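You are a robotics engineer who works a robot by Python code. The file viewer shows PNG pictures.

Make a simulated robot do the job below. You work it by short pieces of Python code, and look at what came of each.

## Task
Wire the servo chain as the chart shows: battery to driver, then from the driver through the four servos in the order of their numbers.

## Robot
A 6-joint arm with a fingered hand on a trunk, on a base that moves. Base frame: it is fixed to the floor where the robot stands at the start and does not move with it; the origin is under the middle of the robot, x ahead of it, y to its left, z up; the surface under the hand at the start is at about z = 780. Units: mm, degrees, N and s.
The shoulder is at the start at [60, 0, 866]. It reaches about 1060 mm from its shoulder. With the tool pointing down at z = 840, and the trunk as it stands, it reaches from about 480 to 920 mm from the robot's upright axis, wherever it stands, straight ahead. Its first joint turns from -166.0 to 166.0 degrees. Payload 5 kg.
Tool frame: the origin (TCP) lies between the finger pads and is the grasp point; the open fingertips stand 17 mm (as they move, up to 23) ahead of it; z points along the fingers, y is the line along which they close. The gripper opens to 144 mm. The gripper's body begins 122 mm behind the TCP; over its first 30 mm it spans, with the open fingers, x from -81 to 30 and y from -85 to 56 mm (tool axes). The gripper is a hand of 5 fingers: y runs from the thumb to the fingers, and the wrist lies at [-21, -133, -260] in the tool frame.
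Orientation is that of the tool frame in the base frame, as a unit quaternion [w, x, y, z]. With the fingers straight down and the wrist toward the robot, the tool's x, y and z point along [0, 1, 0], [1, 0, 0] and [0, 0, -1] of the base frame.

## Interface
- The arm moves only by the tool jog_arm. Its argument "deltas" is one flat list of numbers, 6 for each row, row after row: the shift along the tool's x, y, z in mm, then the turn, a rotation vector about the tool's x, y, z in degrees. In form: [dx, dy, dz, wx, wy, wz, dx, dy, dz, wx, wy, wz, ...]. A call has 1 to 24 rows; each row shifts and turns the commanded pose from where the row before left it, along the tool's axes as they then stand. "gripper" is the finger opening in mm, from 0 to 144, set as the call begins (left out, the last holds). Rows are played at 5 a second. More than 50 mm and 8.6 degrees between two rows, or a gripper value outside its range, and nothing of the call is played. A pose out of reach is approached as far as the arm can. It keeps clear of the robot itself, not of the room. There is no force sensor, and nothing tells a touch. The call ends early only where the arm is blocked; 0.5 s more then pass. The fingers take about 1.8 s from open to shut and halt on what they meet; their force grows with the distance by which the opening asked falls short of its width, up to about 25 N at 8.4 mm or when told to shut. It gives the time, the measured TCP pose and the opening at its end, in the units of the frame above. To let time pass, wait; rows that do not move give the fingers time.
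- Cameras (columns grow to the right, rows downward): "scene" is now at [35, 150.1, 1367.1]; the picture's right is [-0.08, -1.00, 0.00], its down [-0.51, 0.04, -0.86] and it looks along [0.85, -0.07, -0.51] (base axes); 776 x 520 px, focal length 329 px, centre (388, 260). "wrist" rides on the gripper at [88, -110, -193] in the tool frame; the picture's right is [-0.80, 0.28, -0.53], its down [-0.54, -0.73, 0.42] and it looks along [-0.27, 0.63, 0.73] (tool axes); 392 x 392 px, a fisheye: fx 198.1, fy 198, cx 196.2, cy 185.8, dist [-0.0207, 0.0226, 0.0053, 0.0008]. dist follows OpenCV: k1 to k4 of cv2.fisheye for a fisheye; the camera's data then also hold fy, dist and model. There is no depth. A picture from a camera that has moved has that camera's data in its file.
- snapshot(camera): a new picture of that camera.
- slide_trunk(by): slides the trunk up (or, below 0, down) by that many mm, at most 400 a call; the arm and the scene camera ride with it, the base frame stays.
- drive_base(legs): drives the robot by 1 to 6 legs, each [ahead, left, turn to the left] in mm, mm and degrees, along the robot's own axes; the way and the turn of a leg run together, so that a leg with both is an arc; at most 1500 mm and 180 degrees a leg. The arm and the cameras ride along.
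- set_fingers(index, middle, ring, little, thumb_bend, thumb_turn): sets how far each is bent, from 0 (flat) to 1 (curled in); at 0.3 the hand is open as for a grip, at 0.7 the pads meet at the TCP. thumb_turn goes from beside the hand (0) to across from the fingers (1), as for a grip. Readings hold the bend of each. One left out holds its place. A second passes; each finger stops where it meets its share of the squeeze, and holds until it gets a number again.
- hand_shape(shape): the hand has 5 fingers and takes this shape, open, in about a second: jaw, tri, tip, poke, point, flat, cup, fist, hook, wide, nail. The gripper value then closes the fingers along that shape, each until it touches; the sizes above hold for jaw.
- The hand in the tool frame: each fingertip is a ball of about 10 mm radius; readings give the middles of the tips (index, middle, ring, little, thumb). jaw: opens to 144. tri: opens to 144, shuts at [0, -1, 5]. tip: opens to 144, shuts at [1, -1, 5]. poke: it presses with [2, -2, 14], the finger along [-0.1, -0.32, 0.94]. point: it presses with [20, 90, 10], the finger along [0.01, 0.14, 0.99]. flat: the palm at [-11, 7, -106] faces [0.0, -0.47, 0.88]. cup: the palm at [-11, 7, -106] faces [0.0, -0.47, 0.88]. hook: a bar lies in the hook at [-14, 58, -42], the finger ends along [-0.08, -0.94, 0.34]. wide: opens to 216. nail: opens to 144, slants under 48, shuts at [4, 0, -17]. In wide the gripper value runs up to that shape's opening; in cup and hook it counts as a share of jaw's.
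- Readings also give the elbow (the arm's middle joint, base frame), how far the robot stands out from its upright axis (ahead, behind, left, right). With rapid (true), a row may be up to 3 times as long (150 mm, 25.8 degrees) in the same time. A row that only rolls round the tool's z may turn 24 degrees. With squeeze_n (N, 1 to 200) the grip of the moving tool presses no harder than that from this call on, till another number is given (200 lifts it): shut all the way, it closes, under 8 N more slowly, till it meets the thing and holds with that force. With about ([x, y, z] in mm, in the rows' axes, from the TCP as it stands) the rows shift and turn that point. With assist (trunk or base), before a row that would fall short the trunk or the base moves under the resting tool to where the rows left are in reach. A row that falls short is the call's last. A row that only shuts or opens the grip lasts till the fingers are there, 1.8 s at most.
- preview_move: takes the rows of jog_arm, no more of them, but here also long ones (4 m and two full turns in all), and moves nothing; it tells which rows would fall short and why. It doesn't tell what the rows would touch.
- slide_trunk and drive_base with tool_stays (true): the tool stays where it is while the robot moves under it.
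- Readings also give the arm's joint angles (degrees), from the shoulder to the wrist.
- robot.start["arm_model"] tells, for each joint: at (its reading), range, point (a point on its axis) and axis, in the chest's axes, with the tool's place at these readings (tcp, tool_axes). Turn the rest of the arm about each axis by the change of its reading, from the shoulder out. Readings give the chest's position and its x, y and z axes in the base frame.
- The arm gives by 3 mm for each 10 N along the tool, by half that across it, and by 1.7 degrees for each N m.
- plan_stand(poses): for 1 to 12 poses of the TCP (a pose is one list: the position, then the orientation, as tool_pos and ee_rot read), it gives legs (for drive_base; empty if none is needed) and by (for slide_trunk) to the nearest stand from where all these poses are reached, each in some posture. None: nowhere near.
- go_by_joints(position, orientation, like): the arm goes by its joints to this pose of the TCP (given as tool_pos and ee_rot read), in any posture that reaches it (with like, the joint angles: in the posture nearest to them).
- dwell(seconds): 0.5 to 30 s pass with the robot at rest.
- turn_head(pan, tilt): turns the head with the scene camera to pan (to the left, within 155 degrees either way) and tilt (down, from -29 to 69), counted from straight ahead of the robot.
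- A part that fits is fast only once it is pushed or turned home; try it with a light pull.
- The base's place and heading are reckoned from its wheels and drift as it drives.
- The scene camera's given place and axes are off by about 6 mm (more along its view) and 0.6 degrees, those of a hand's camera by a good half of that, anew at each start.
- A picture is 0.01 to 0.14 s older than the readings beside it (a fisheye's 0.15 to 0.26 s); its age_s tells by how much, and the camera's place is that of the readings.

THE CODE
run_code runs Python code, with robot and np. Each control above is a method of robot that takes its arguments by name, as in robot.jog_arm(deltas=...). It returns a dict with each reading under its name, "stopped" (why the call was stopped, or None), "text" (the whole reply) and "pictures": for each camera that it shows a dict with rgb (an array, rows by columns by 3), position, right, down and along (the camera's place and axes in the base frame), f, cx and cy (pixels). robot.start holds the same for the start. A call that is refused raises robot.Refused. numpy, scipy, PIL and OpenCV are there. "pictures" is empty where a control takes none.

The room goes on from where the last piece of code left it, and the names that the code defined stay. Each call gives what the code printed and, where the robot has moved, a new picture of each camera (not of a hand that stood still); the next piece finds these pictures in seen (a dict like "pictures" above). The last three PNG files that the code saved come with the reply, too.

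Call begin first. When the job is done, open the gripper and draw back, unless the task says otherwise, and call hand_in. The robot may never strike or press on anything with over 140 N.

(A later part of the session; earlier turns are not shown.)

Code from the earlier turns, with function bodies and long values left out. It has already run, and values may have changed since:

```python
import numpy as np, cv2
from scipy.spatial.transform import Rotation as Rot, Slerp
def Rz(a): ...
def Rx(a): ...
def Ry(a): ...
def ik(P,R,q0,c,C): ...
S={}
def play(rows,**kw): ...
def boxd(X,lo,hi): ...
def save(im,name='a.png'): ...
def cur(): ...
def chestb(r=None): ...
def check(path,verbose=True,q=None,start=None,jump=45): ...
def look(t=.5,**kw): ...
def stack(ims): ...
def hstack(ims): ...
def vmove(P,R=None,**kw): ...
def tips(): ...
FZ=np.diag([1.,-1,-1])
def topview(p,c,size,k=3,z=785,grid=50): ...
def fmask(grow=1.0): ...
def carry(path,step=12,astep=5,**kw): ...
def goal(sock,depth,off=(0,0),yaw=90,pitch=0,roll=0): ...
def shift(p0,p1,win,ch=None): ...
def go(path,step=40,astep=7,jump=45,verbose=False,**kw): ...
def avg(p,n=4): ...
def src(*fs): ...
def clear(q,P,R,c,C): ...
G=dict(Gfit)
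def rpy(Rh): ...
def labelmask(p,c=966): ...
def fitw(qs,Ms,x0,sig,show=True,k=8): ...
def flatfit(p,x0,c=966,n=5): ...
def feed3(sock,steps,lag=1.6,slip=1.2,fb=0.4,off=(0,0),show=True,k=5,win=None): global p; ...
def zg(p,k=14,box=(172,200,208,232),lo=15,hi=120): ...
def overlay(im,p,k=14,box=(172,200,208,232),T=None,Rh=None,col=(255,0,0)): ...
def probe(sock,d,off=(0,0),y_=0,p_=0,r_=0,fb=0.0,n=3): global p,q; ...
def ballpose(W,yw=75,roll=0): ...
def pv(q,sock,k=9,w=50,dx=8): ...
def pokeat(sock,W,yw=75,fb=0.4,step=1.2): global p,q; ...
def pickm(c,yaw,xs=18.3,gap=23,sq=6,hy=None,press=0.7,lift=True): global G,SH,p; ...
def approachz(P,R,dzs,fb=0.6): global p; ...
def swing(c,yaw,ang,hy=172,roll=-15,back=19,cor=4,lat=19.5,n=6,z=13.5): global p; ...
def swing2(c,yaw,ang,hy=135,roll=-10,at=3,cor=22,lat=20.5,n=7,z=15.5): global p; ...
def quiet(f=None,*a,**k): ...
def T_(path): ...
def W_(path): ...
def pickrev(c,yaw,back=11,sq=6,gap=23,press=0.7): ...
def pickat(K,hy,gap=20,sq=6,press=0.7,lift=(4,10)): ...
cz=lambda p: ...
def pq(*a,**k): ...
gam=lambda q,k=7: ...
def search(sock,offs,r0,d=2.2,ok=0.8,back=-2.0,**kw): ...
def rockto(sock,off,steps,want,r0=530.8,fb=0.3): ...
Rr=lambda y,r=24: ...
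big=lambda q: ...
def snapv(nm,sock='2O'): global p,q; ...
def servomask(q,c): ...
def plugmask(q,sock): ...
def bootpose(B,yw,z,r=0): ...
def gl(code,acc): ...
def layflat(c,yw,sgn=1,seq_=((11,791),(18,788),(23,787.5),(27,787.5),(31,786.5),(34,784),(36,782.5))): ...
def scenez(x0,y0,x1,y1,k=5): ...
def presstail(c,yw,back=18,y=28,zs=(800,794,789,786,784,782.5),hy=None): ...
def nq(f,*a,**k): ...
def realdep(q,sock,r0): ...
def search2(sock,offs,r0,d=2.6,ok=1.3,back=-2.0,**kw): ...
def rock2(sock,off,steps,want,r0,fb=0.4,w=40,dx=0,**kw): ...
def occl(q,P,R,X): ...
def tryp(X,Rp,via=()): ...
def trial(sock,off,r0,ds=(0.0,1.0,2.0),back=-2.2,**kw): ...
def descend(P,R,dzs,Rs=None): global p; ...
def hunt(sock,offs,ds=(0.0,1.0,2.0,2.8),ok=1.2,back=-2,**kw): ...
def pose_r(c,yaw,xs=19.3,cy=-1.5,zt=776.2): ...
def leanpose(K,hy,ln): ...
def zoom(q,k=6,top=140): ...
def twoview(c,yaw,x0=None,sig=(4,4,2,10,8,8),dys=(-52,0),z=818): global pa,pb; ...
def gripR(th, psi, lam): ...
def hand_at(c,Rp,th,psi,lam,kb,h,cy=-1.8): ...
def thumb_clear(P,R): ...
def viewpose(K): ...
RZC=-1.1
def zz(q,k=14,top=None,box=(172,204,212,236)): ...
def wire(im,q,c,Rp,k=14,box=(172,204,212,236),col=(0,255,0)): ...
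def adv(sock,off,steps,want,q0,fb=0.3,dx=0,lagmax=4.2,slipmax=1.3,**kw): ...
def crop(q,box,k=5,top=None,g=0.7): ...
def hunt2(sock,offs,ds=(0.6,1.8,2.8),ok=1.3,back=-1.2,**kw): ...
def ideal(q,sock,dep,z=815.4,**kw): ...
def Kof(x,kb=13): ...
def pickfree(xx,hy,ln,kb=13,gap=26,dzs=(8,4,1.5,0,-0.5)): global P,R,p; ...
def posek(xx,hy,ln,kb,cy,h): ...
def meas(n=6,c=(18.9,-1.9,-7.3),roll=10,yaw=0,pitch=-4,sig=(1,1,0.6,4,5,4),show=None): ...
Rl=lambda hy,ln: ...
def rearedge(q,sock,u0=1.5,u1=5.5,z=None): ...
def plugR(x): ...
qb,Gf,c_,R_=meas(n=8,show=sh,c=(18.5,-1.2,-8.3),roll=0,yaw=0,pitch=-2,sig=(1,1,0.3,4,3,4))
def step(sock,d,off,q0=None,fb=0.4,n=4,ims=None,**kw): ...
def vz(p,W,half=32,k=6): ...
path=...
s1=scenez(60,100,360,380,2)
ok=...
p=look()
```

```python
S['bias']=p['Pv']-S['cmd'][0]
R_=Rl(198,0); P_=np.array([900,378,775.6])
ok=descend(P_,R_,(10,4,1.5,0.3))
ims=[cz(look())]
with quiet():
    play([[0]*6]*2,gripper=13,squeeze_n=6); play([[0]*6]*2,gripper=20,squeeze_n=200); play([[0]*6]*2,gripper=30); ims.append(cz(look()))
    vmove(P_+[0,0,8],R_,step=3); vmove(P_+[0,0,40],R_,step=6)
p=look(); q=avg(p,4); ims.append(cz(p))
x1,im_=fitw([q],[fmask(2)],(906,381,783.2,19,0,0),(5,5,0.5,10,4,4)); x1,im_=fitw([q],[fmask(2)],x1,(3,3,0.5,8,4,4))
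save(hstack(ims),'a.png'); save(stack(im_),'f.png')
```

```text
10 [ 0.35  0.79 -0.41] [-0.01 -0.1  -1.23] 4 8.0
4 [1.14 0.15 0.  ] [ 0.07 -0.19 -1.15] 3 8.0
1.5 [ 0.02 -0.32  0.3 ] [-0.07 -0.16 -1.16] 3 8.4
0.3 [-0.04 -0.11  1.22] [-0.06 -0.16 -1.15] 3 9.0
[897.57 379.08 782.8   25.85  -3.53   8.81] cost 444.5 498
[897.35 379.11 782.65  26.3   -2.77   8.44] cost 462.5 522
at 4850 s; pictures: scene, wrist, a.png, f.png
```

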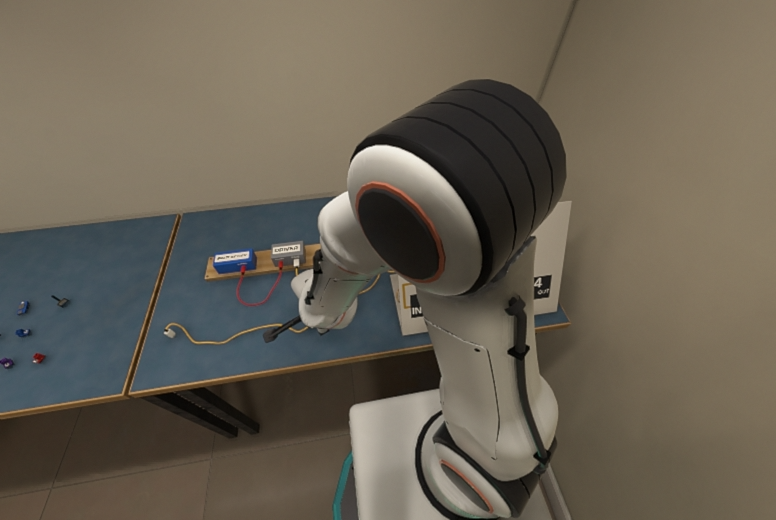

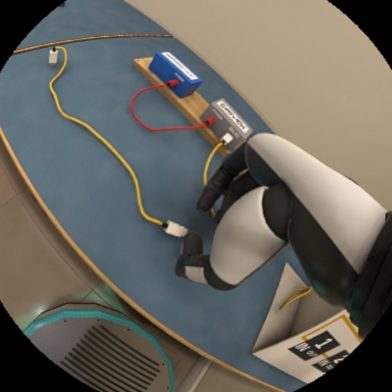

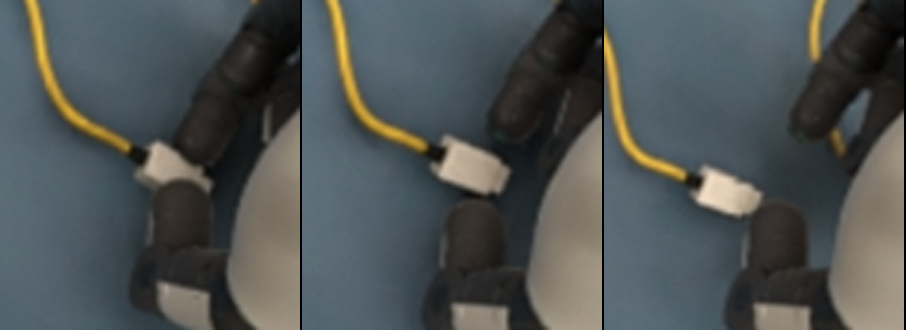

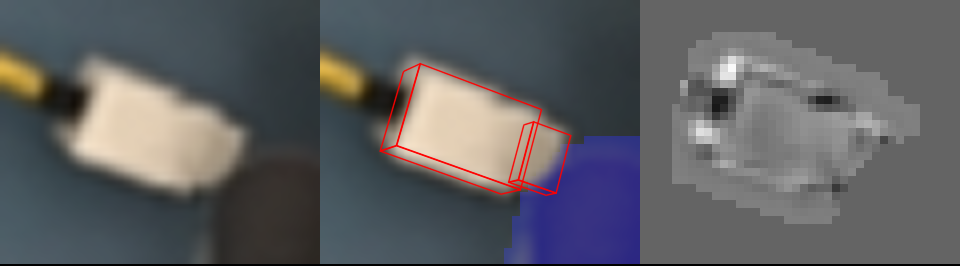

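```python
def index_clear(P,R,u):
    pts=np.array([P+R@(np.array((4.3,14.3,-15.3))+t*np.array((0,28,-4))) for t in np.linspace(0,1,29)])
    return boxd(pts,(u+23,546,811.3),(u+37,568,819.3)).min()-10
Rs=Rz(90)
for th,h in [(-15,8.7),(-17,8.7),(-18,9.3),(-20,9.7),(-25,11.3)]:
    P_,R_=hand_at((1236,568,815.3),Rs,th,1,3,15,h,-1)
    P4,R4=hand_at((1171,564,815.3),Rs,th,1,3,15,h,-1)
    P3,R3=hand_at((951,568,815.3),Rs,th,1,3,15,h,-1)
    print(th,h,round(index_clear(P_,R_,1236),1),W_([(P_-S['bias'],R_)]),W_([(P4+[0,-9,0]-S['bias'],R4)]),W_([(P3-S['bias'],R3)]))
print(S['bias'])
src(W_); src(check)
```

```text
-15 8.7 -0.3 (False, 0.0, {'board': (0, 'knuckles'), 'chart': (-22, 'palm')}) (False, 0.0, {'board': (10, 'knuckles'), 'chart': (-11, 'knuckles')}) (False, 0.0, {'board': (0, 'knuckles')})
-17 8.7 0.5 (False, 0.0, {'board': (0, 'knuckles'), 'chart': (-21, 'palm')}) (False, 0.0, {'board': (9, 'palm'), 'chart': (-10, 'knuckles')}) (False, 0.0, {'board': (0, 'knuckles')})
-18 9.3 0.3 (False, 0.0, {'board': (0, 'knuckles'), 'chart': (-21, 'palm')}) (False, 0.0, {'board': (9, 'palm'), 'chart': (-10, 'knuckles')}) (False, 0.0, {'board': (0, 'knuckles')})
-20 9.7 0.6 (False, 0.0, {'board': (0, 'knuckles'), 'chart': (-20, 'palm')}) (False, 0.0, {'board': (8, 'palm'), 'chart': (-9, 'knuckles')}) (False, 0.0, {'board': (0, 'knuckles')})
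-25 11.3 1.0 (False, 0.0, {'board': (-1, 'palm'), 'chart': (-21, 'knuckles')}) (False, 0.0, {'board': (5, 'palm'), 'chart': (-9, 'knuckles')}) (False, 0.0, {'board': (0, 'knuckles')})
[ 2.27723508 -7.52702769  7.24071657]
def W_ (path) :
    _=ck(path); ok=_0; L=_1; d=eval(L[-1].strip().rsplit(' ',1)[0]); e=<RETURN_GENERATOR; L10:<.0>; l=next(.0) else L118; YIELD_VALUE; float(re.search('err ([\\d.]+)',l).group(1)); goto L10; L118:; return None; RERAISE>(L[None:-1]()); L210:<d.items()>; _=next(d.items()) else L266; k=_0; v=_1; if_true (v[0]<25) ->L242; goto L210; L242:<{}>; if_true (k!='table') ->L258; goto L210; L258:<{}>; MAP_ADD; goto L210; L266:<v>; v; v=k; k={}; return (e,v,k); max; SWAP; v=ok; k=?; RERAISE
def check (path, verbose=True, q=None, start=None, jump=45) :
    _=chestb(); c=_0; C=_1; if_not_none q ->L94; goto L96; L94:; L96:<q>; q=q; if_true start ->L132; start; L132:<cur()>; _=cur(); P0=_0; R0=_1; worst={}; ok=True; L150:<path>; _=next(path) else L1174; P1=_0; R1=_1; P1=np.array(P1,float); rv=Rot.from_matrix((R0.T@R1)).as_rotvec(); n=int(max(1,(np.linalg.norm((P1-P0))/40),(np.degrees(np.linalg.norm(rv))/8))); mj=0; me=0; L562:<range(1,(n+1))>; k=next(range(1,(n+1))) else L976; P=(P0+(((P1-P0)*k)/n)); R=(R0@Rot.from_rotvec(((rv*k)/n)).as_matrix()); _=ik(P,R,q,c,C); q2=_0; e=_1; mj=max(mj,np.abs((q2-q)).max()); me=max(me,e); q=q2; L896:<clear(q,P,R,c,C).items()>; _=next(clear(q,P,R,c,C).items()) else L968; kk=_0; v=_1; if_true (kk not in worst) ->L954; if_true (v[0]<worst[kk][0]) ->L954; goto L896; L954:; worst[kk]=v; goto L896; L968:; np.array(S['r']['joint angles']); goto L562; L976:; if_false verbose ->L1138; print(' ',P1.round(),'q',q[JI].round(),'err',round(me,1),'jump',round(mj)); L1138:; if_true (me>1) ->L1160; if_false (mj>jump) ->L1164; L1160:; ok=False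; L1164:; R0=R1; P0=P1; goto L150; L1174:; if_false ok ->L1264; ok; L1264:; ok=(<RETURN_GENERATOR; L10:<.0>; v=next(.0) else L32; YIELD_VALUE; v[0]; goto L10; L32:; return None; RERAISE>(worst.values()())>5); if_true verbose ->L1294; if_true ok ->L1318; L1294:<min>; print(' ',worst,ok); L1318:<min>; return ok
at 4850 s; pictures: none, as the robot has not moved
```

```python
def pclear(P,R,bias):
    c,C=chestb(); q=np.array(S['r']['joint angles']); P0,R0=cur(); P1=np.array(P,float)-bias
    rv=Rot.from_matrix(R0.T@R).as_rotvec(); n=14
    for k in range(1,n+1):
        q,e=ik(P0+(P1-P0)*k/n,R0@Rot.from_rotvec(rv*k/n).as_matrix(),q,c,C)
    return round(e,1),{k:v for k,v in clear(q,P1,R,c,C).items() if v[0]<25 and k!='table'}
for th,h in [(0,8.3),(-17,8.7),(-25,11.3)]:
  for lam in (0,3,7):
    o=[]
    for u,n_,b in [(1236,568,(3,-14,5.6)),(1236,556,(3,-14,5.6)),(1171,566,(3,-12,5.6)),(1171,558,(3,-12,5.6))]:
        P_,R_=hand_at((u,n_,815.3),Rs,th,1,lam,15,h,-1); o.append(pclear(P_,R_,np.array(b)))
    print(th,lam,o)
```

```text
0 0 [(np.float64(0.0), {'board': (-4, 'knuckles')}), (np.float64(0.0), {'board': (4, 'knuckles'), 'chart': (19, 'palm')}), (np.float64(0.0), {'board': (0, 'knuckles'), 'chart': (19, 'knuckles')}), (np.float64(0.0), {'board': (5, 'knuckles'), 'chart': (11, 'knuckles')})]
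0 3 [(np.float64(0.0), {'board': (-5, 'knuckles')}), (np.float64(0.0), {'board': (2, 'knuckles'), 'chart': (24, 'palm')}), (np.float64(0.0), {'board': (-2, 'knuckles'), 'chart': (23, 'knuckles')}), (np.float64(0.0), {'board': (3, 'knuckles'), 'chart': (15, 'knuckles')})]
0 7 [(np.float64(0.0), {'board': (-6, 'knuckles')}), (np.float64(0.0), {'board': (0, 'knuckles')}), (np.float64(0.0), {'board': (-4, 'knuckles')}), (np.float64(0.0), {'board': (0, 'knuckles'), 'chart': (20, 'knuckles')})]
-17 0 [(np.float64(0.0), {'board': (0, 'knuckles'), 'chart': (24, 'palm')}), (np.float64(0.0), {'board': (7, 'knuckles'), 'chart': (12, 'palm')}), (np.float64(0.0), {'board': (1, 'knuckles'), 'chart': (19, 'knuckles')}), (np.float64(0.0), {'board': (7, 'knuckles'), 'chart': (11, 'knuckles')})]
-17 3 [(np.float64(0.0), {'board': (-1, 'knuckles')}), (np.float64(0.0), {'board': (5, 'knuckles'), 'chart': (17, 'palm')}), (np.float64(0.0), {'board': (0, 'knuckles'), 'chart': (23, 'knuckles')}), (np.float64(0.0), {'board': (5, 'knuckles'), 'chart': (16, 'knuckles')})]
-17 7 [(np.float64(0.0), {'board': (-3, 'knuckles')}), (np.float64(0.0), {'board': (3, 'knuckles'), 'chart': (23, 'palm')}), (np.float64(0.0), {'board': (-1, 'knuckles')}), (np.float64(0.0), {'board': (3, 'knuckles'), 'chart': (21, 'knuckles')})]
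-25 0 [(np.float64(0.0), {'board': (-3, 'palm'), 'chart': (22, 'palm')}), (np.float64(0.0), {'board': (4, 'palm'), 'chart': (11, 'palm')}), (np.float64(0.0), {'board': (-2, 'palm'), 'chart': (18, 'knuckles')}), (np.float64(0.0), {'board': (3, 'palm'), 'chart': (11, 'knuckles')})]
-25 3 [(np.float64(0.0), {'board': (-4, 'palm')}), (np.float64(0.0), {'board': (2, 'palm'), 'chart': (15, 'palm')}), (np.float64(0.0), {'board': (-3, 'palm'), 'chart': (23, 'knuckles')}), (np.float64(0.0), {'board': (1, 'palm'), 'chart': (15, 'knuckles')})]
-25 7 [(np.float64(0.0), {'board': (-5, 'palm')}), (np.float64(0.0), {'board': (0, 'palm'), 'chart': (21, 'palm')}), (np.float64(0.0), {'board': (-5, 'palm')}), (np.float64(0.0), {'board': (0, 'palm'), 'chart': (20, 'knuckles')})]
at 4850 s; pictures: none, as the robot has not moved
```

```python
cB=np.array([1236,568,815.4]); P2,R2=hand_at(cB,Rs,-17,1,3,15,8.8,-1)
path=[((900,378,860),Rl(195,0)),((950,480,905),Rl(150,0)),((1050,570,900),Rl(115,2)),((1180,590,895),Rl(98,3)),(P2+[0,12,70],R2)]
with quiet(): ok=go([(np.array(a,float)-S['bias'],b) for a,b in path],step=25,astep=6,gripper=22,squeeze_n=200)
p=look(); S['bias']=p['Pv']-S['cmd'][0]; print(ok,S['bias'],p['nf'])
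if ok: ok=descend(P2,R2@Rz(RZC),(40,25,16,10))
p=look(); q=avg(p,6); print(tips())
save(zoom(q,k=7,top=110),'a.png'); save(pv(q,'2I',dx=0),'b.png')
```

```text
True [  2.12640948 -10.93840621   6.00942446] 2
40 [-0.68 -1.84 -1.34] [ 0.18 -0.1  -0.87] 2 20.7
25 [-0.4  -1.57 -0.45] [ 0.19 -0.19 -0.94] 2 20.7
16 [ 0.03 -0.06 -0.69] [ 0.24 -0.21 -0.92] 2 20.7
10 [0.64 0.32 0.6 ] [ 0.22 -0.16 -0.89] 2 20.7
([3.6, 21.0, -15.6], [2.6, -23.1, -18.2], 20.7)
at 4866 s; pictures: scene, wrist, a.png, b.png
```

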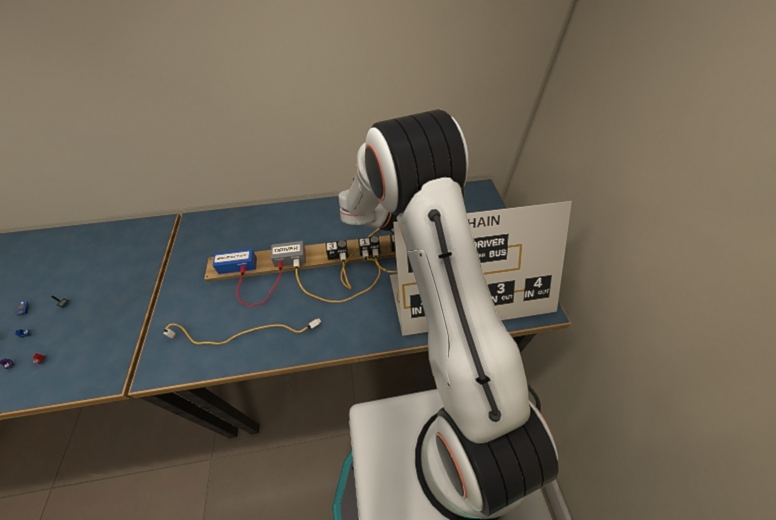

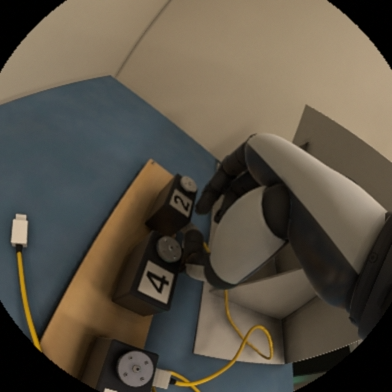

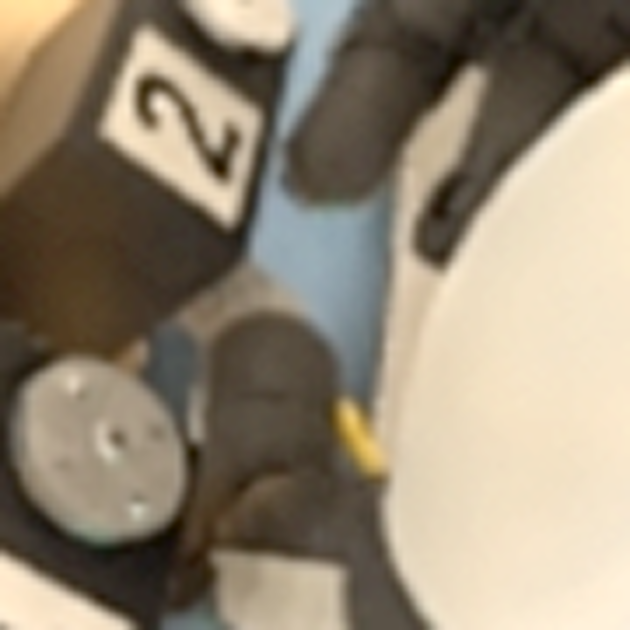

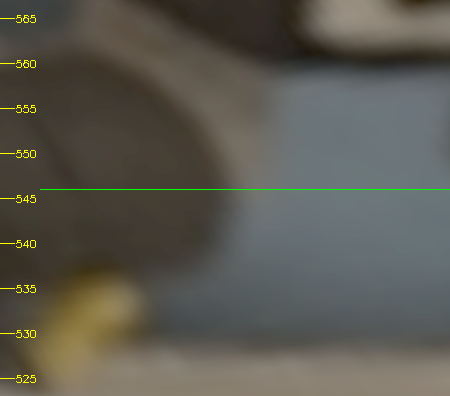

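```python
P2,R2=hand_at(cB,Rs,-17,3,3,15.5,8.8,-1)
ok=descend(P2,R2@Rz(RZC),(9,6,3,1,0))
p=look(); q=avg(p,6); print(tips(),(p['Rv'].T@(cB-[0,15.5,0]-p['Pv'])).round(1))
save(hstack([zoom(q,k=7,top=110)]),'a.png'); save(pv(q,'2I',dx=0),'b.png')
```

```text
9 [-0.07 -0.71 -0.59] [-0.33 -0.23 -1.07] 2 20.7
6 [ 0.86 -0.27 -0.11] [-0.19 -0.3  -1.01] 2 20.7
3 [-0.6   0.65  0.35] [-0.26 -0.21 -1.04] 2 20.7
1 [ 0.1  -0.21  0.12] [-0.39 -0.26 -1.07] 2 20.7
0 [0.64 0.69 0.22] [-0.25 -0.27 -1.  ] 2 20.7
([3.6, 21.0, -15.6], [2.6, -23.1, -18.2], 20.7) [ 3.1 -1.  -8.3]
at 4872 s; pictures: scene, wrist, a.png, b.png
```

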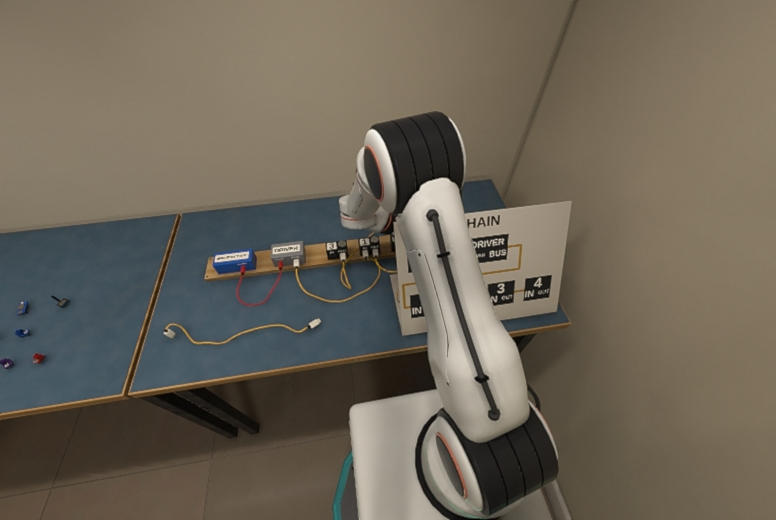

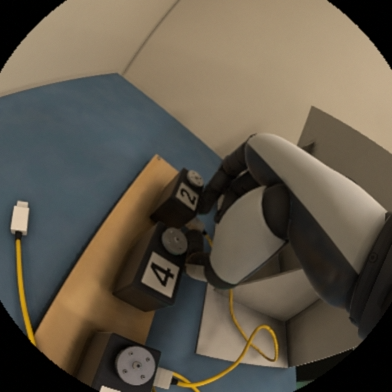

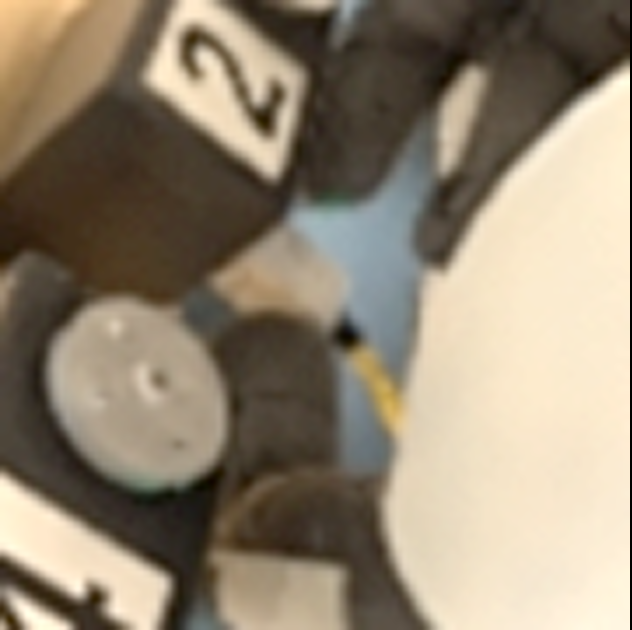

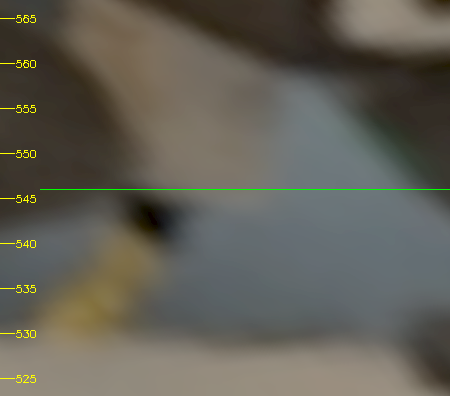

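```python
qB_open=q
ims=[]
with quiet(): vmove(P2+[-0.3,-0.5,-0.4],R2@Rz(RZC),step=1)
for sq in (4,8,14):
    with quiet(): play([[0]*6]*3,gripper=0,squeeze_n=sq)
    p=look(); q=avg(p,5); ims.append(zz(q,k=10,top=100,box=(176,204,216,240)))
    print(sq,(p['Rv'].T@(cB-[0,15.5,0]-p['Pv'])).round(2),rpy(p['Rv'].T@Rs).round(1),tips())
qB=q
G['T']=p['Rv'].T@(cB+[0,6.9,0]-p['Pv']); G['R']=p['Rv'].T@Rs; print(G['T'])
save(hstack(ims),'a.png')
```

```text
4 [ 3.52 -0.18 -9.67] [-17.2  -3.   -3.5] ([4.3, 15.3, -15.9], [2.5, -18.5, -18.5], 12.0)
8 [ 3.8  -0.3  -9.87] [-17.2  -3.   -3.5] ([4.7, 15.2, -15.5], [2.7, -17.4, -18.2], 11.3)
14 [ 3.63 -0.42 -9.79] [-17.2  -3.   -3.5] ([4.7, 14.0, -17.8], [3.0, -15.5, -18.0], 10.0)
[ 25.95513233   1.08514308 -10.73645794]
at 4877 s; pictures: scene, wrist, a.png
```

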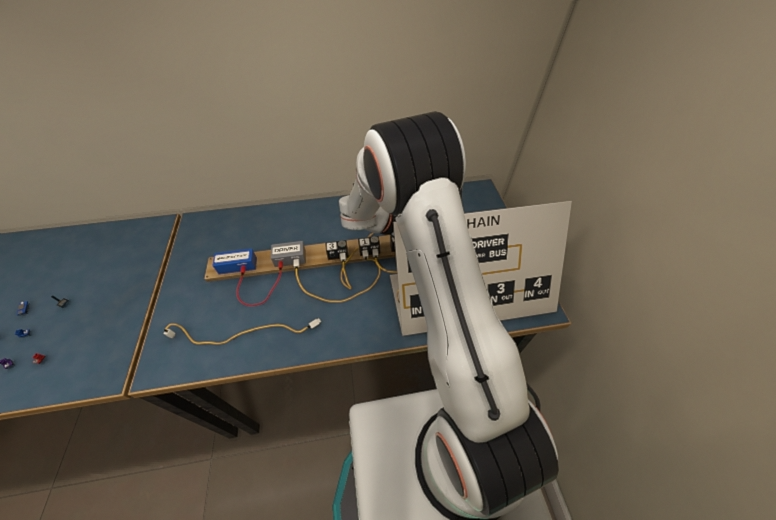

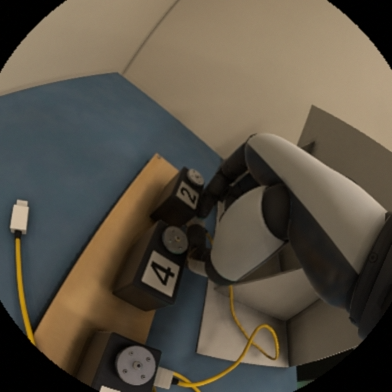

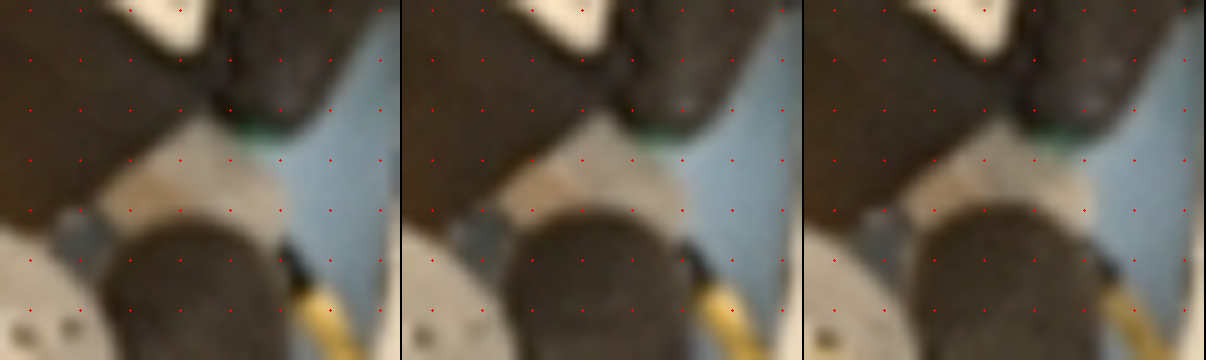

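```python
WBOOT=(203,227,211,237); ref=qB; seq=[]; off=(0,-0.8)
Pg,Rg=goal('2I',6.9,off=off); S['bias']=Pg-S['cmd'][0]; print(S['bias'])
ims=[]
for d in (6,5,4,3,2,0.5,-1.5):
    e,q,b_=step('2I',d,off,qB,fb=0.2); ims.append(zz(q,k=6,top=100,box=(176,204,216,240)))
    if np.hypot(*b_)>1.5: break
save(hstack(ims),'a.png')
```

```text
[  2.53749511 -12.61287811   3.95181111]
6.0 tip [-0.2  6.7 -0.6] rear 544.12 b [-0.15 -0.11] real 6.93 ([4.2, 13.4, -16.4], [3.0, -15.5, -18.0], 9.9)
5.0 tip [-0.4  6.2 -0.3] rear 543.50 b [-0.21 -0.33] real 6.62 ([4.2, 13.9, -16.8], [3.0, -15.5, -18.0], 9.9)
4.0 tip [-0.4  5.8 -0.2] rear 543.00 b [-0.69 -0.68] real 6.87 ([4.2, 13.9, -16.8], [4.1, -16.1, -17.8], 9.9)
3.0 tip [-0.4  5.7 -0.7] rear 543.25 b [-0.92 -0.35] real 6.78 ([4.2, 13.9, -16.8], [4.1, -16.1, -17.8], 9.9)
2.0 tip [-0.1  4.4 -0. ] rear 542.88 b [-1.57 -0.8 ] real 6.40 ([4.4, 13.4, -16.4], [4.1, -16.1, -17.8], 9.7)
at 4882 s; pictures: scene, wrist, a.png
```

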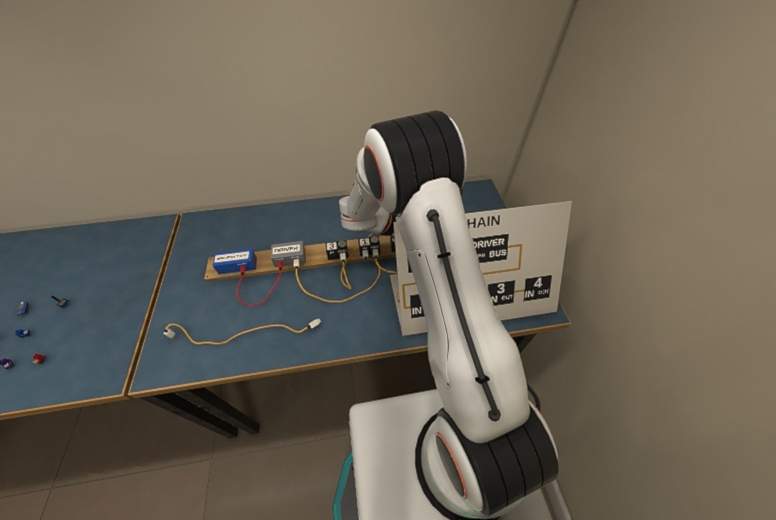

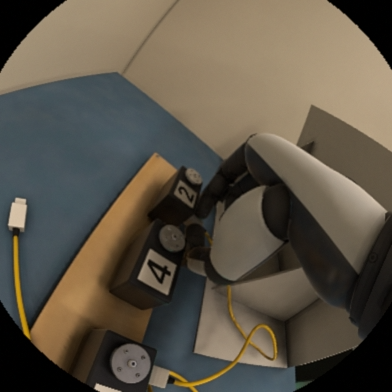

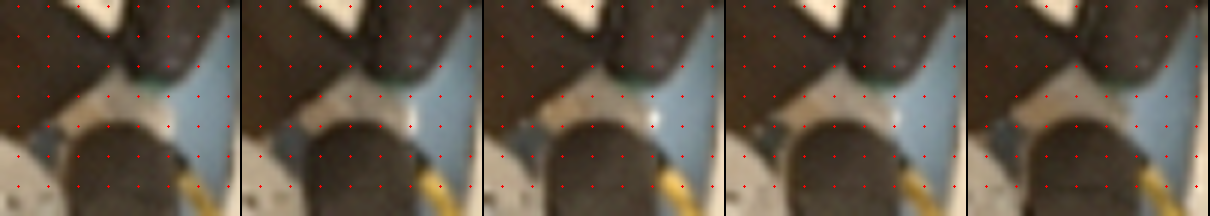

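```python
for d in (4.5,6): e,q,b_=step('2I',d,off,qB,fb=0.2)
with quiet(): play([[0]*6]*2,gripper=16,squeeze_n=6)
for d in (7.3,7.3): e,q,b_=step('2I',d,(0,-0.5),qB,fb=0.5)
ims=[]
for sq in (8,22):
    with quiet(): play([[0]*6]*3,gripper=0,squeeze_n=sq)
    p=look(); q=avg(p,5); ims.append(zz(q,k=8,top=100,box=(176,204,216,240)))
    print(sq,(p['Rv'].T@(cB-[0,15.5,0]-p['Pv'])).round(2),rpy(p['Rv'].T@Rs).round(1),tips(),shift(qB,q,WBOOT).round(2))
qB=q
G['T']=p['Rv'].T@(cB+[0,6.9,0]-p['Pv']); G['R']=p['Rv'].T@Rs; print(G['T'])
Pg,Rg=goal('2I',6.9,off=off); S['bias']=Pg-S['cmd'][0]
for d,r_ in ((5,0),(3.5,1),(2.5,-1),(1.5,1),(0.5,-1),(-0.5,0)):
    e,q,b_=step('2I',d,off,qB,fb=0.2,r_=r_); ims.append(zz(q,k=8,top=100,box=(176,204,216,240)))
    if np.hypot(*b_)>2.2 or e[1]<2: break
save(stack([hstack(ims[:4]),hstack(ims[4:])]) if len(ims)>4 else hstack(ims),'a.png')
```

```text
4.5 tip [ 0.6  5.1 -0.1] rear 540.00 b [-0.64 -0.58] real 6.03 ([4.4, 13.4, -16.4], [3.0, -15.3, -18.1], 9.6)
6.0 tip [ 0.4  5.6 -0.5] rear 541.50 b [-0.54 -0.61] real 6.49 ([4.4, 13.4, -16.4], [3.0, -15.3, -18.1], 9.7)
7.3 tip [-0.2  6.9 -0.4] rear 545.25 b [-0.38  0.42] real 7.05 ([4.5, 18.9, -16.5], [3.2, -19.2, -18.2], 16.7)
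7.3 tip [-0.2  6.9 -0.3] rear 545.25 b [-0.35  0.42] real 7.05 ([4.5, 18.9, -16.5], [3.2, -19.2, -18.2], 16.7)
8 [ 3.86 -0.46 -9.29] [-17.2  -3.   -3.5] ([5.2, 14.5, -15.7], [3.1, -16.0, -17.8], 10.2) [-0.05  0.08]
22 [ 4.46 -1.29 -8.92] [-17.2  -2.8  -3.8] ([5.8, 14.2, -16.2], [3.2, -14.3, -17.9], 8.8) [ 0.29 -1.27]
[ 26.78318295   0.20563851 -10.01126844]
5.0 tip [ 0.1  6.4 -1. ] rear 542.00 b [-0.24  0.18] real 6.58 ([5.8, 14.2, -16.2], [3.2, -14.3, -17.9], 8.7)
3.5 tip [ 0.1  6.2 -0.8] rear 535.38 b [-0.81 -0.33] real 7.15 ([5.8, 14.2, -16.2], [4.0, -13.7, -18.3], 8.6)
2.5 tip [-0.2  5.6 -0.8] rear 541.38 b [-0.96 -0.45] real 6.86 ([5.8, 14.2, -16.2], [4.0, -13.7, -18.3], 8.7)
1.5 tip [-0.7  4.9 -0.6] rear 541.00 b [-1.6  -0.45] real 6.76 ([5.8, 14.2, -16.2], [4.9, -14.0, -18.1], 8.7)
0.5 tip [-0.4  4.3 -0.9] rear 541.88 b [-1.64 -0.45] real 6.22 ([5.8, 14.2, -16.2], [4.9, -14.0, -18.1], 8.7)
-0.5 tip [ 0.1 -0.3 -1.7] rear 538.62 b [ 1.64 -1.37] real -1.22 ([5.1, 12.6, -14.5], [4.4, -13.0, -18.1], 5.5)
at 4898 s; pictures: scene, wrist, a.png
```

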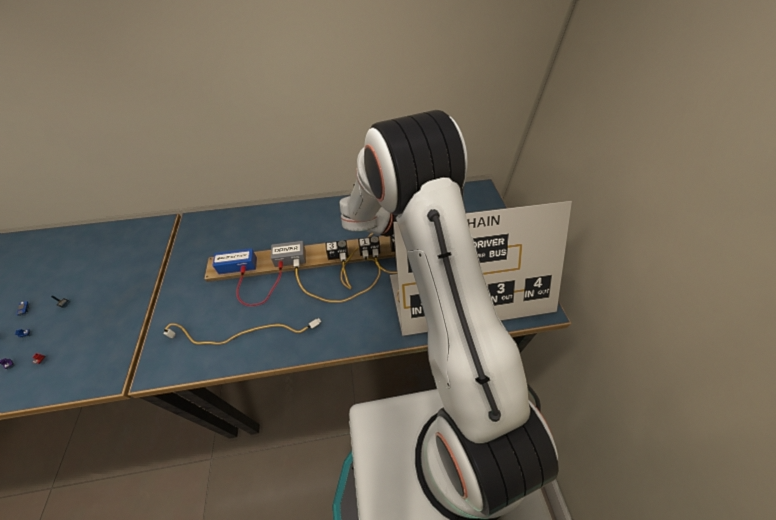

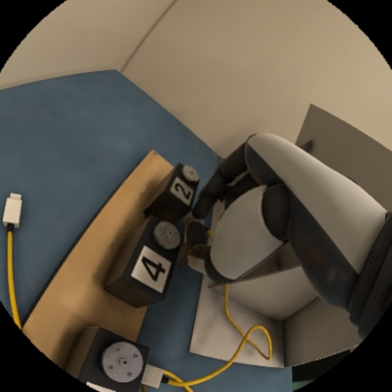

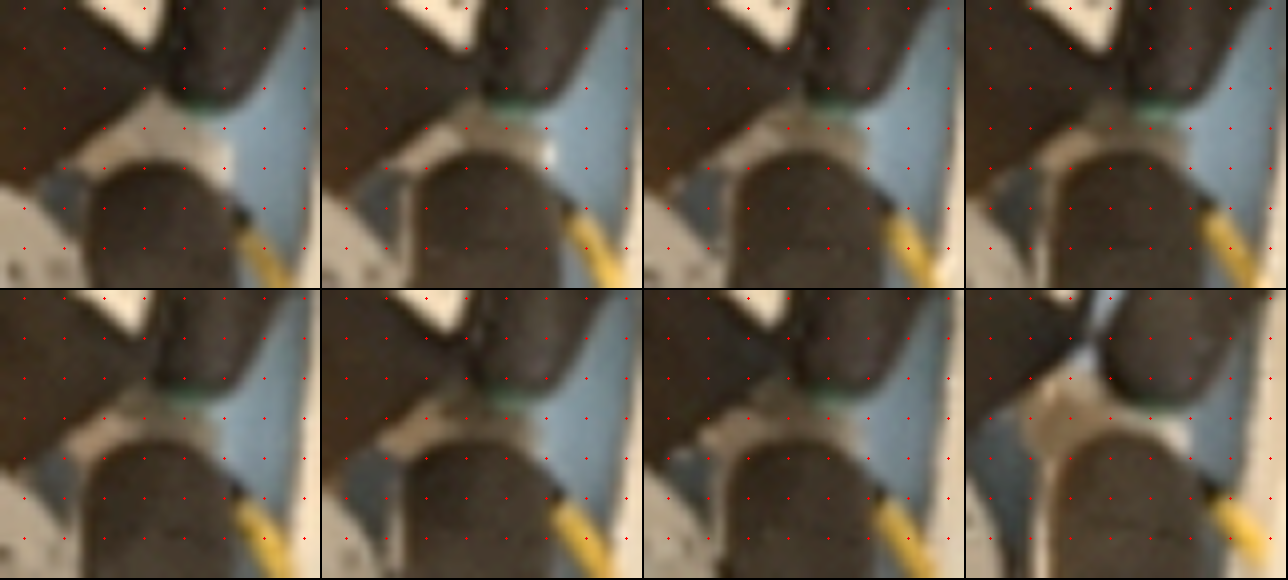

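```python
with quiet():
    play([[0]*6]*2,gripper=0,squeeze_n=11)
    for d in (-4,-9): probe('2I',d,off=off,fb=0,n=1)
Pc=S['cmd'][0]+S['bias']; Rc=S['cmd'][1]
with quiet(): vmove(Pc+[-8,0,6],Rc@Rx(0),step=3)
print(S['r']['finger_gap'])
sh=[]; qe,Gf,c_,R_=meas(n=8,show=sh,c=(18.5,0,-8.4),roll=0,yaw=0,pitch=-3,sig=(1,1,0.4,8,4,5))
save(hstack([zz(qb,k=14),zz(qe,k=14)]),'b.png'); save(sh[0],'c.png')
```

```text
6.1
  hand [-0.13 -1.04  1.92 31.77 13.06 -3.21] tip [24.93  0.85 -5.49] px [180.79 214.87] [186.31 217.55] rms 6.4 con 28
   c [18.04  0.91 -6.73] rpy [-31.5  -5.    9. ] gap 6.1 ([5.4, 12.9, -16.2], [4.2, -13.9, -17.3], 6.1) Pv [1232.6  531.7  812.4] 0
at 4904 s; pictures: scene, wrist, b.png, c.png
```

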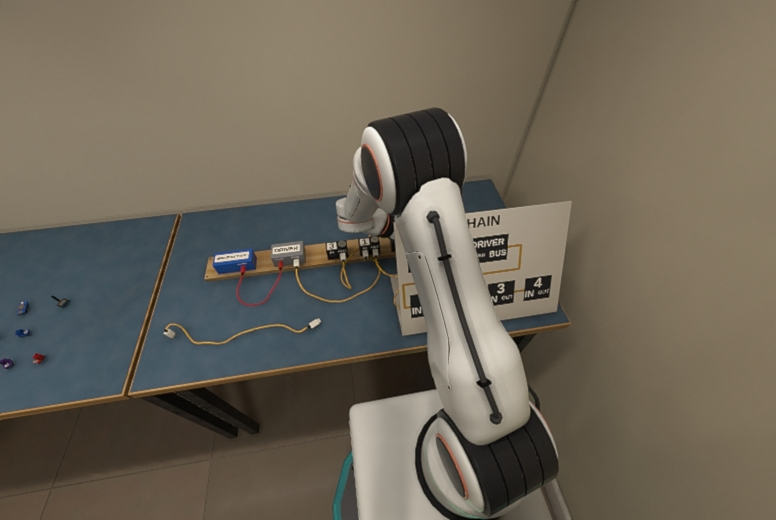

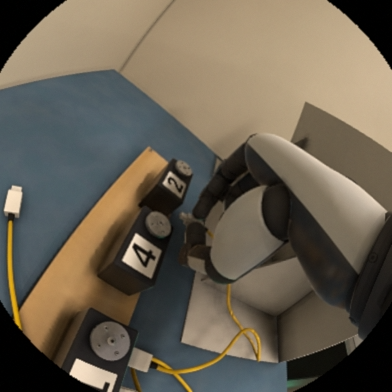

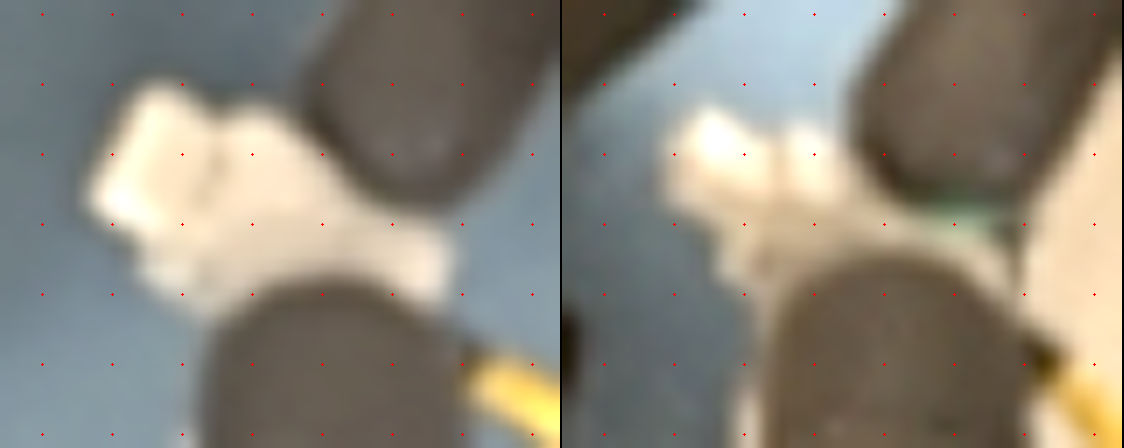

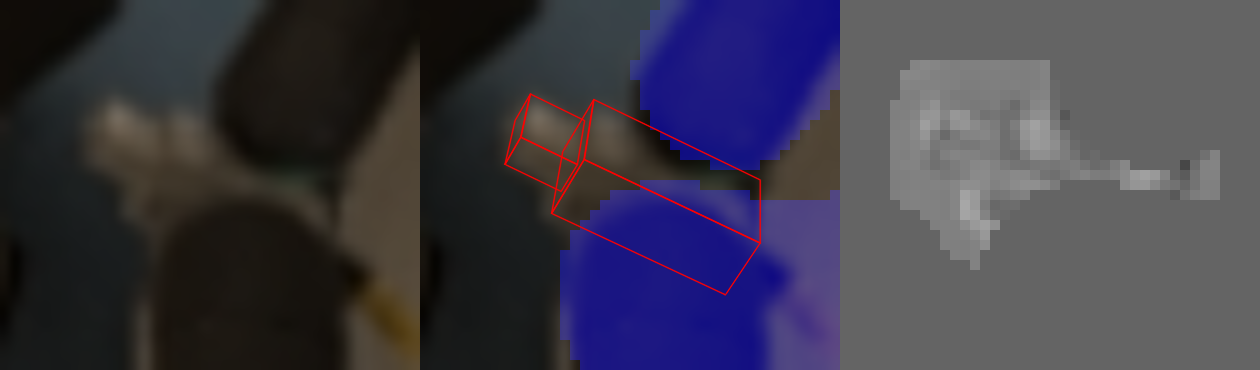

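```python
Rq=lambda hy,ln,ro: Rz(hy)@Ry(ln)@Rx(ro)@FZ.T
Pc=S['cmd'][0]+S['bias']; Rc=S['cmd'][1]
path=[(Pc+[0,6,25],Rc),((1225,562,875),Rq(92,3,-8)),((1130,565,885),Rq(95,2,0)),((1045,555,885),Rq(98,0,0)),((1015,470,865),Rq(98,0,0)),((1010,405,825),Rq(98,0,-6))]
print(W_([(np.array(a,float)-S['bias'],b) for a,b in path[1:]]),[pclear(np.array(a,float),b,S['bias'])[1] for a,b in path])
with quiet():
    vmove(*path[0],step=5)
    ok=carry(path[1:],step=8,astep=3)
p=look(); S['bias']=p['Pv']-S['cmd'][0]; print(ok,S['r']['finger_gap'],p['nf'],S['bias'])
sh=[]; qe,Gf,c_,R_=meas(n=6,show=sh,c=(18,0.9,-6.7),roll=-35,yaw=-4,pitch=6,sig=(1,1,0.6,10,5,5))
save(sh[0],'c.png')
```

```text
(True, 0.0, {}) [{'chart': (24, 'palm')}, {}, {}, {}, {}, {}]
True 6.8 6 [  0.15226072 -10.17112112   4.61391499]
  hand [  2.44  -1.59   1.72 -34.98  -6.23  15.15] tip [ 27.05  -1.62 -10.09] px [180.43 214.43] [185.73 216.53] rms 10.9 con 21
   c [20.22 -0.11 -9.7 ] rpy [-0.4 12.5 -3.1] gap 6.8 ([5.4, 12.9, -16.2], [2.2, -14.2, -18.1], 6.8) Pv [1007.4  408.7  824.3] 6
at 4920 s; pictures: scene, wrist, c.png
```

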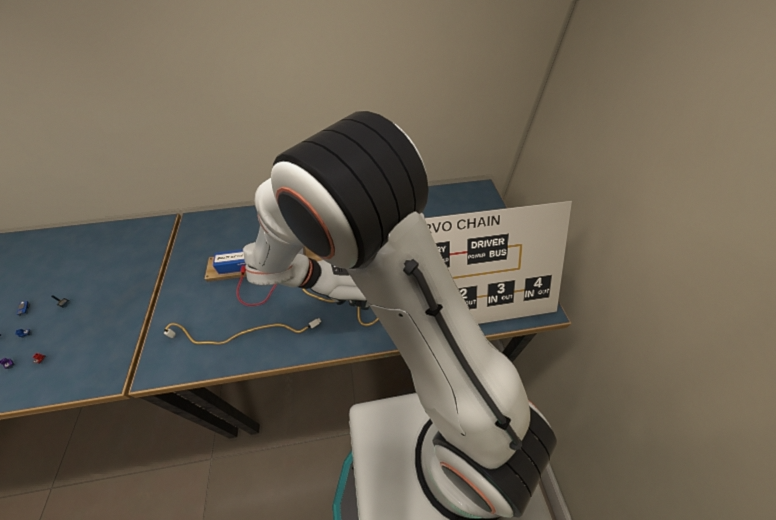

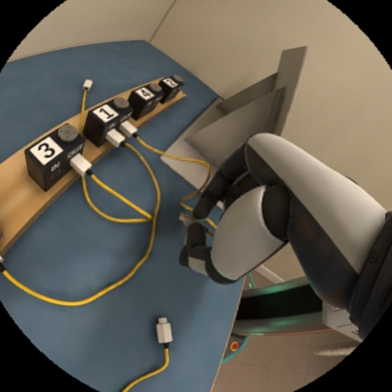

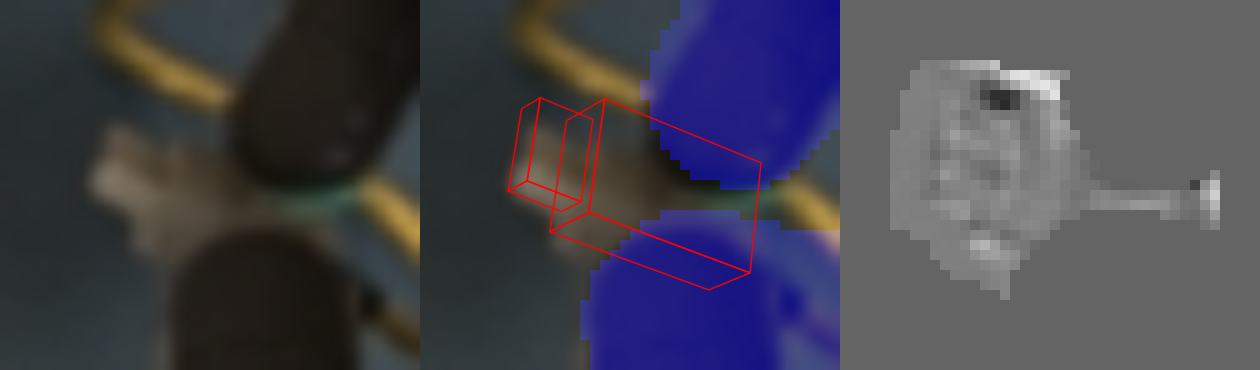

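```python
R_=Rq(98,0,-4); P_=np.array([1008,405,779.5])
ok=descend(P_,R_,(20,8,3,1,0))
ims=[cz(look())]
with quiet():
    play([[0]*6]*2,gripper=12,squeeze_n=6); ims.append(cz(look())); play([[0]*6]*2,gripper=20,squeeze_n=200); play([[0]*6]*2,gripper=30); ims.append(cz(look()))
    vmove(P_+[0,0,8],R_,step=3); vmove(P_+[0,-15,45],R_,step=6)
p=look(); q=avg(p,4); ims.append(cz(p))
save(hstack(ims),'a.png'); save(topview(q,(1030,420),(240,220),k=4),'b.png')
```

```text
20 [-0.56  1.63  0.73] [-0.14 -0.11 -0.94] 7 5.7
8 [ 0.26 -0.61 -0.14] [-0.17 -0.16 -0.98] 7 5.7
3 [ 0.17 -0.33  1.09] [-0.21 -0.17 -0.97] 7 5.7
1 [0.25 0.28 0.29] [-0.03 -0.16 -1.01] 7 5.7
0 [-0.3  -0.24  0.84] [ 0.07 -0.19 -1.04] 7 6.0
at 4937 s; pictures: scene, wrist, a.png, b.png
```

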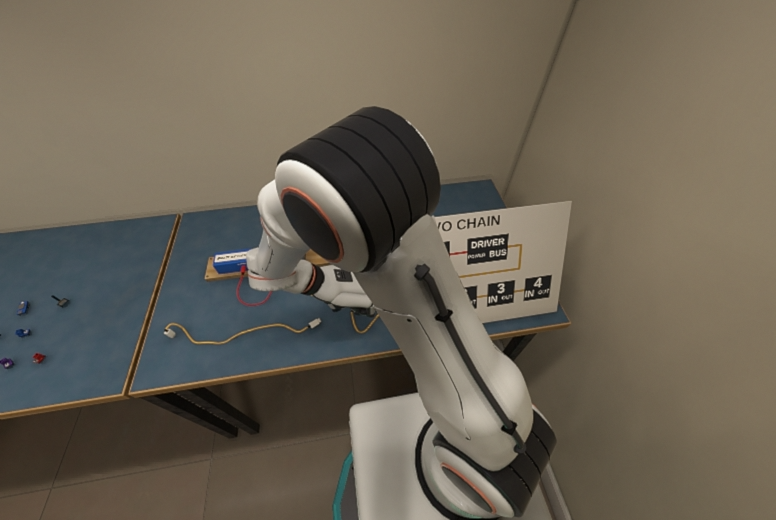

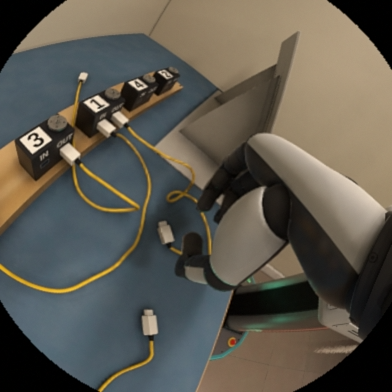

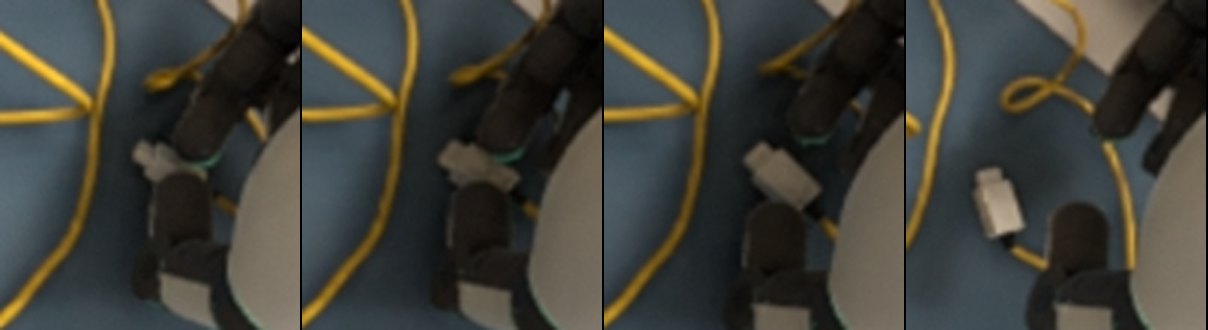

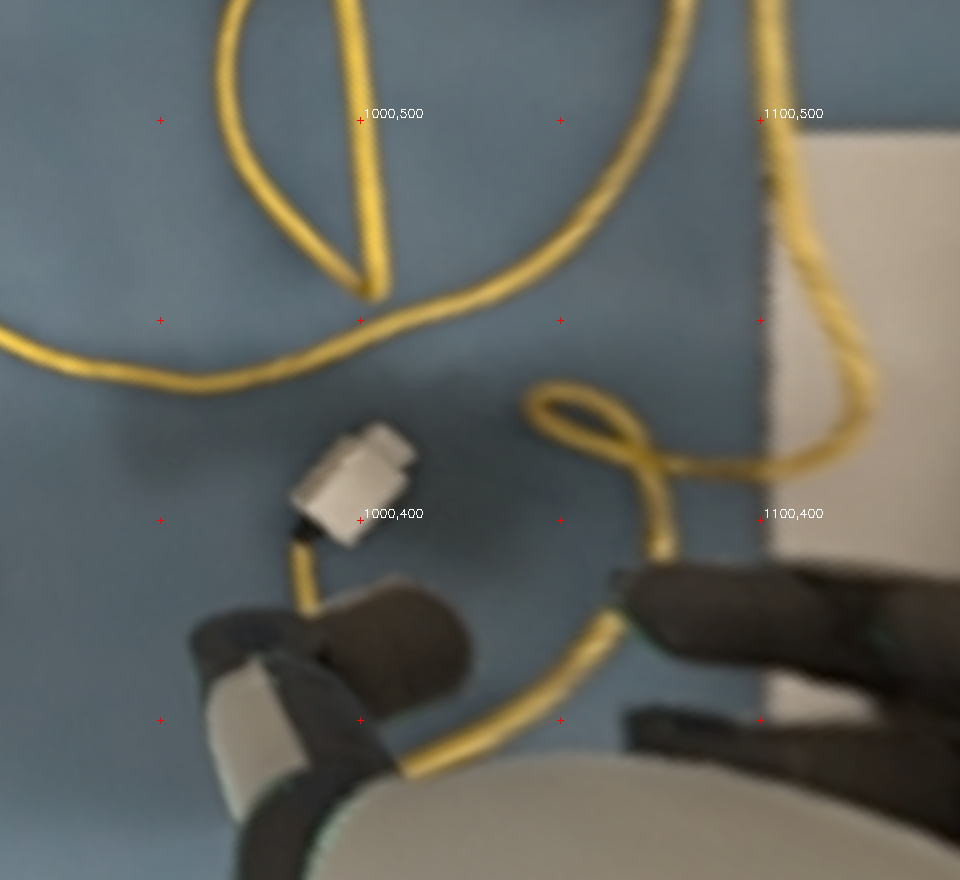

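```python
with quiet(): ok=go([(np.array((930,380,845))-S['bias'],Rl(85,0))],step=20,astep=6,gripper=24)
x1=twoview((897,379),26,x0=(897,379,783.2,26,0,0),sig=(4,4,1,8,6,8),dys=(50,0),z=815)
print(np.round(x1,2))
```

```text
[895.98 380.51 785.77  30.86   6.74 -14.26] cost 848.1 1095
[895.98 380.54 785.83  30.84   6.81 -14.37] cost 835.7 1095
[895.98 380.54 785.83  30.84   6.81 -14.37]
at 4943 s; pictures: scene, wrist, f.png
```

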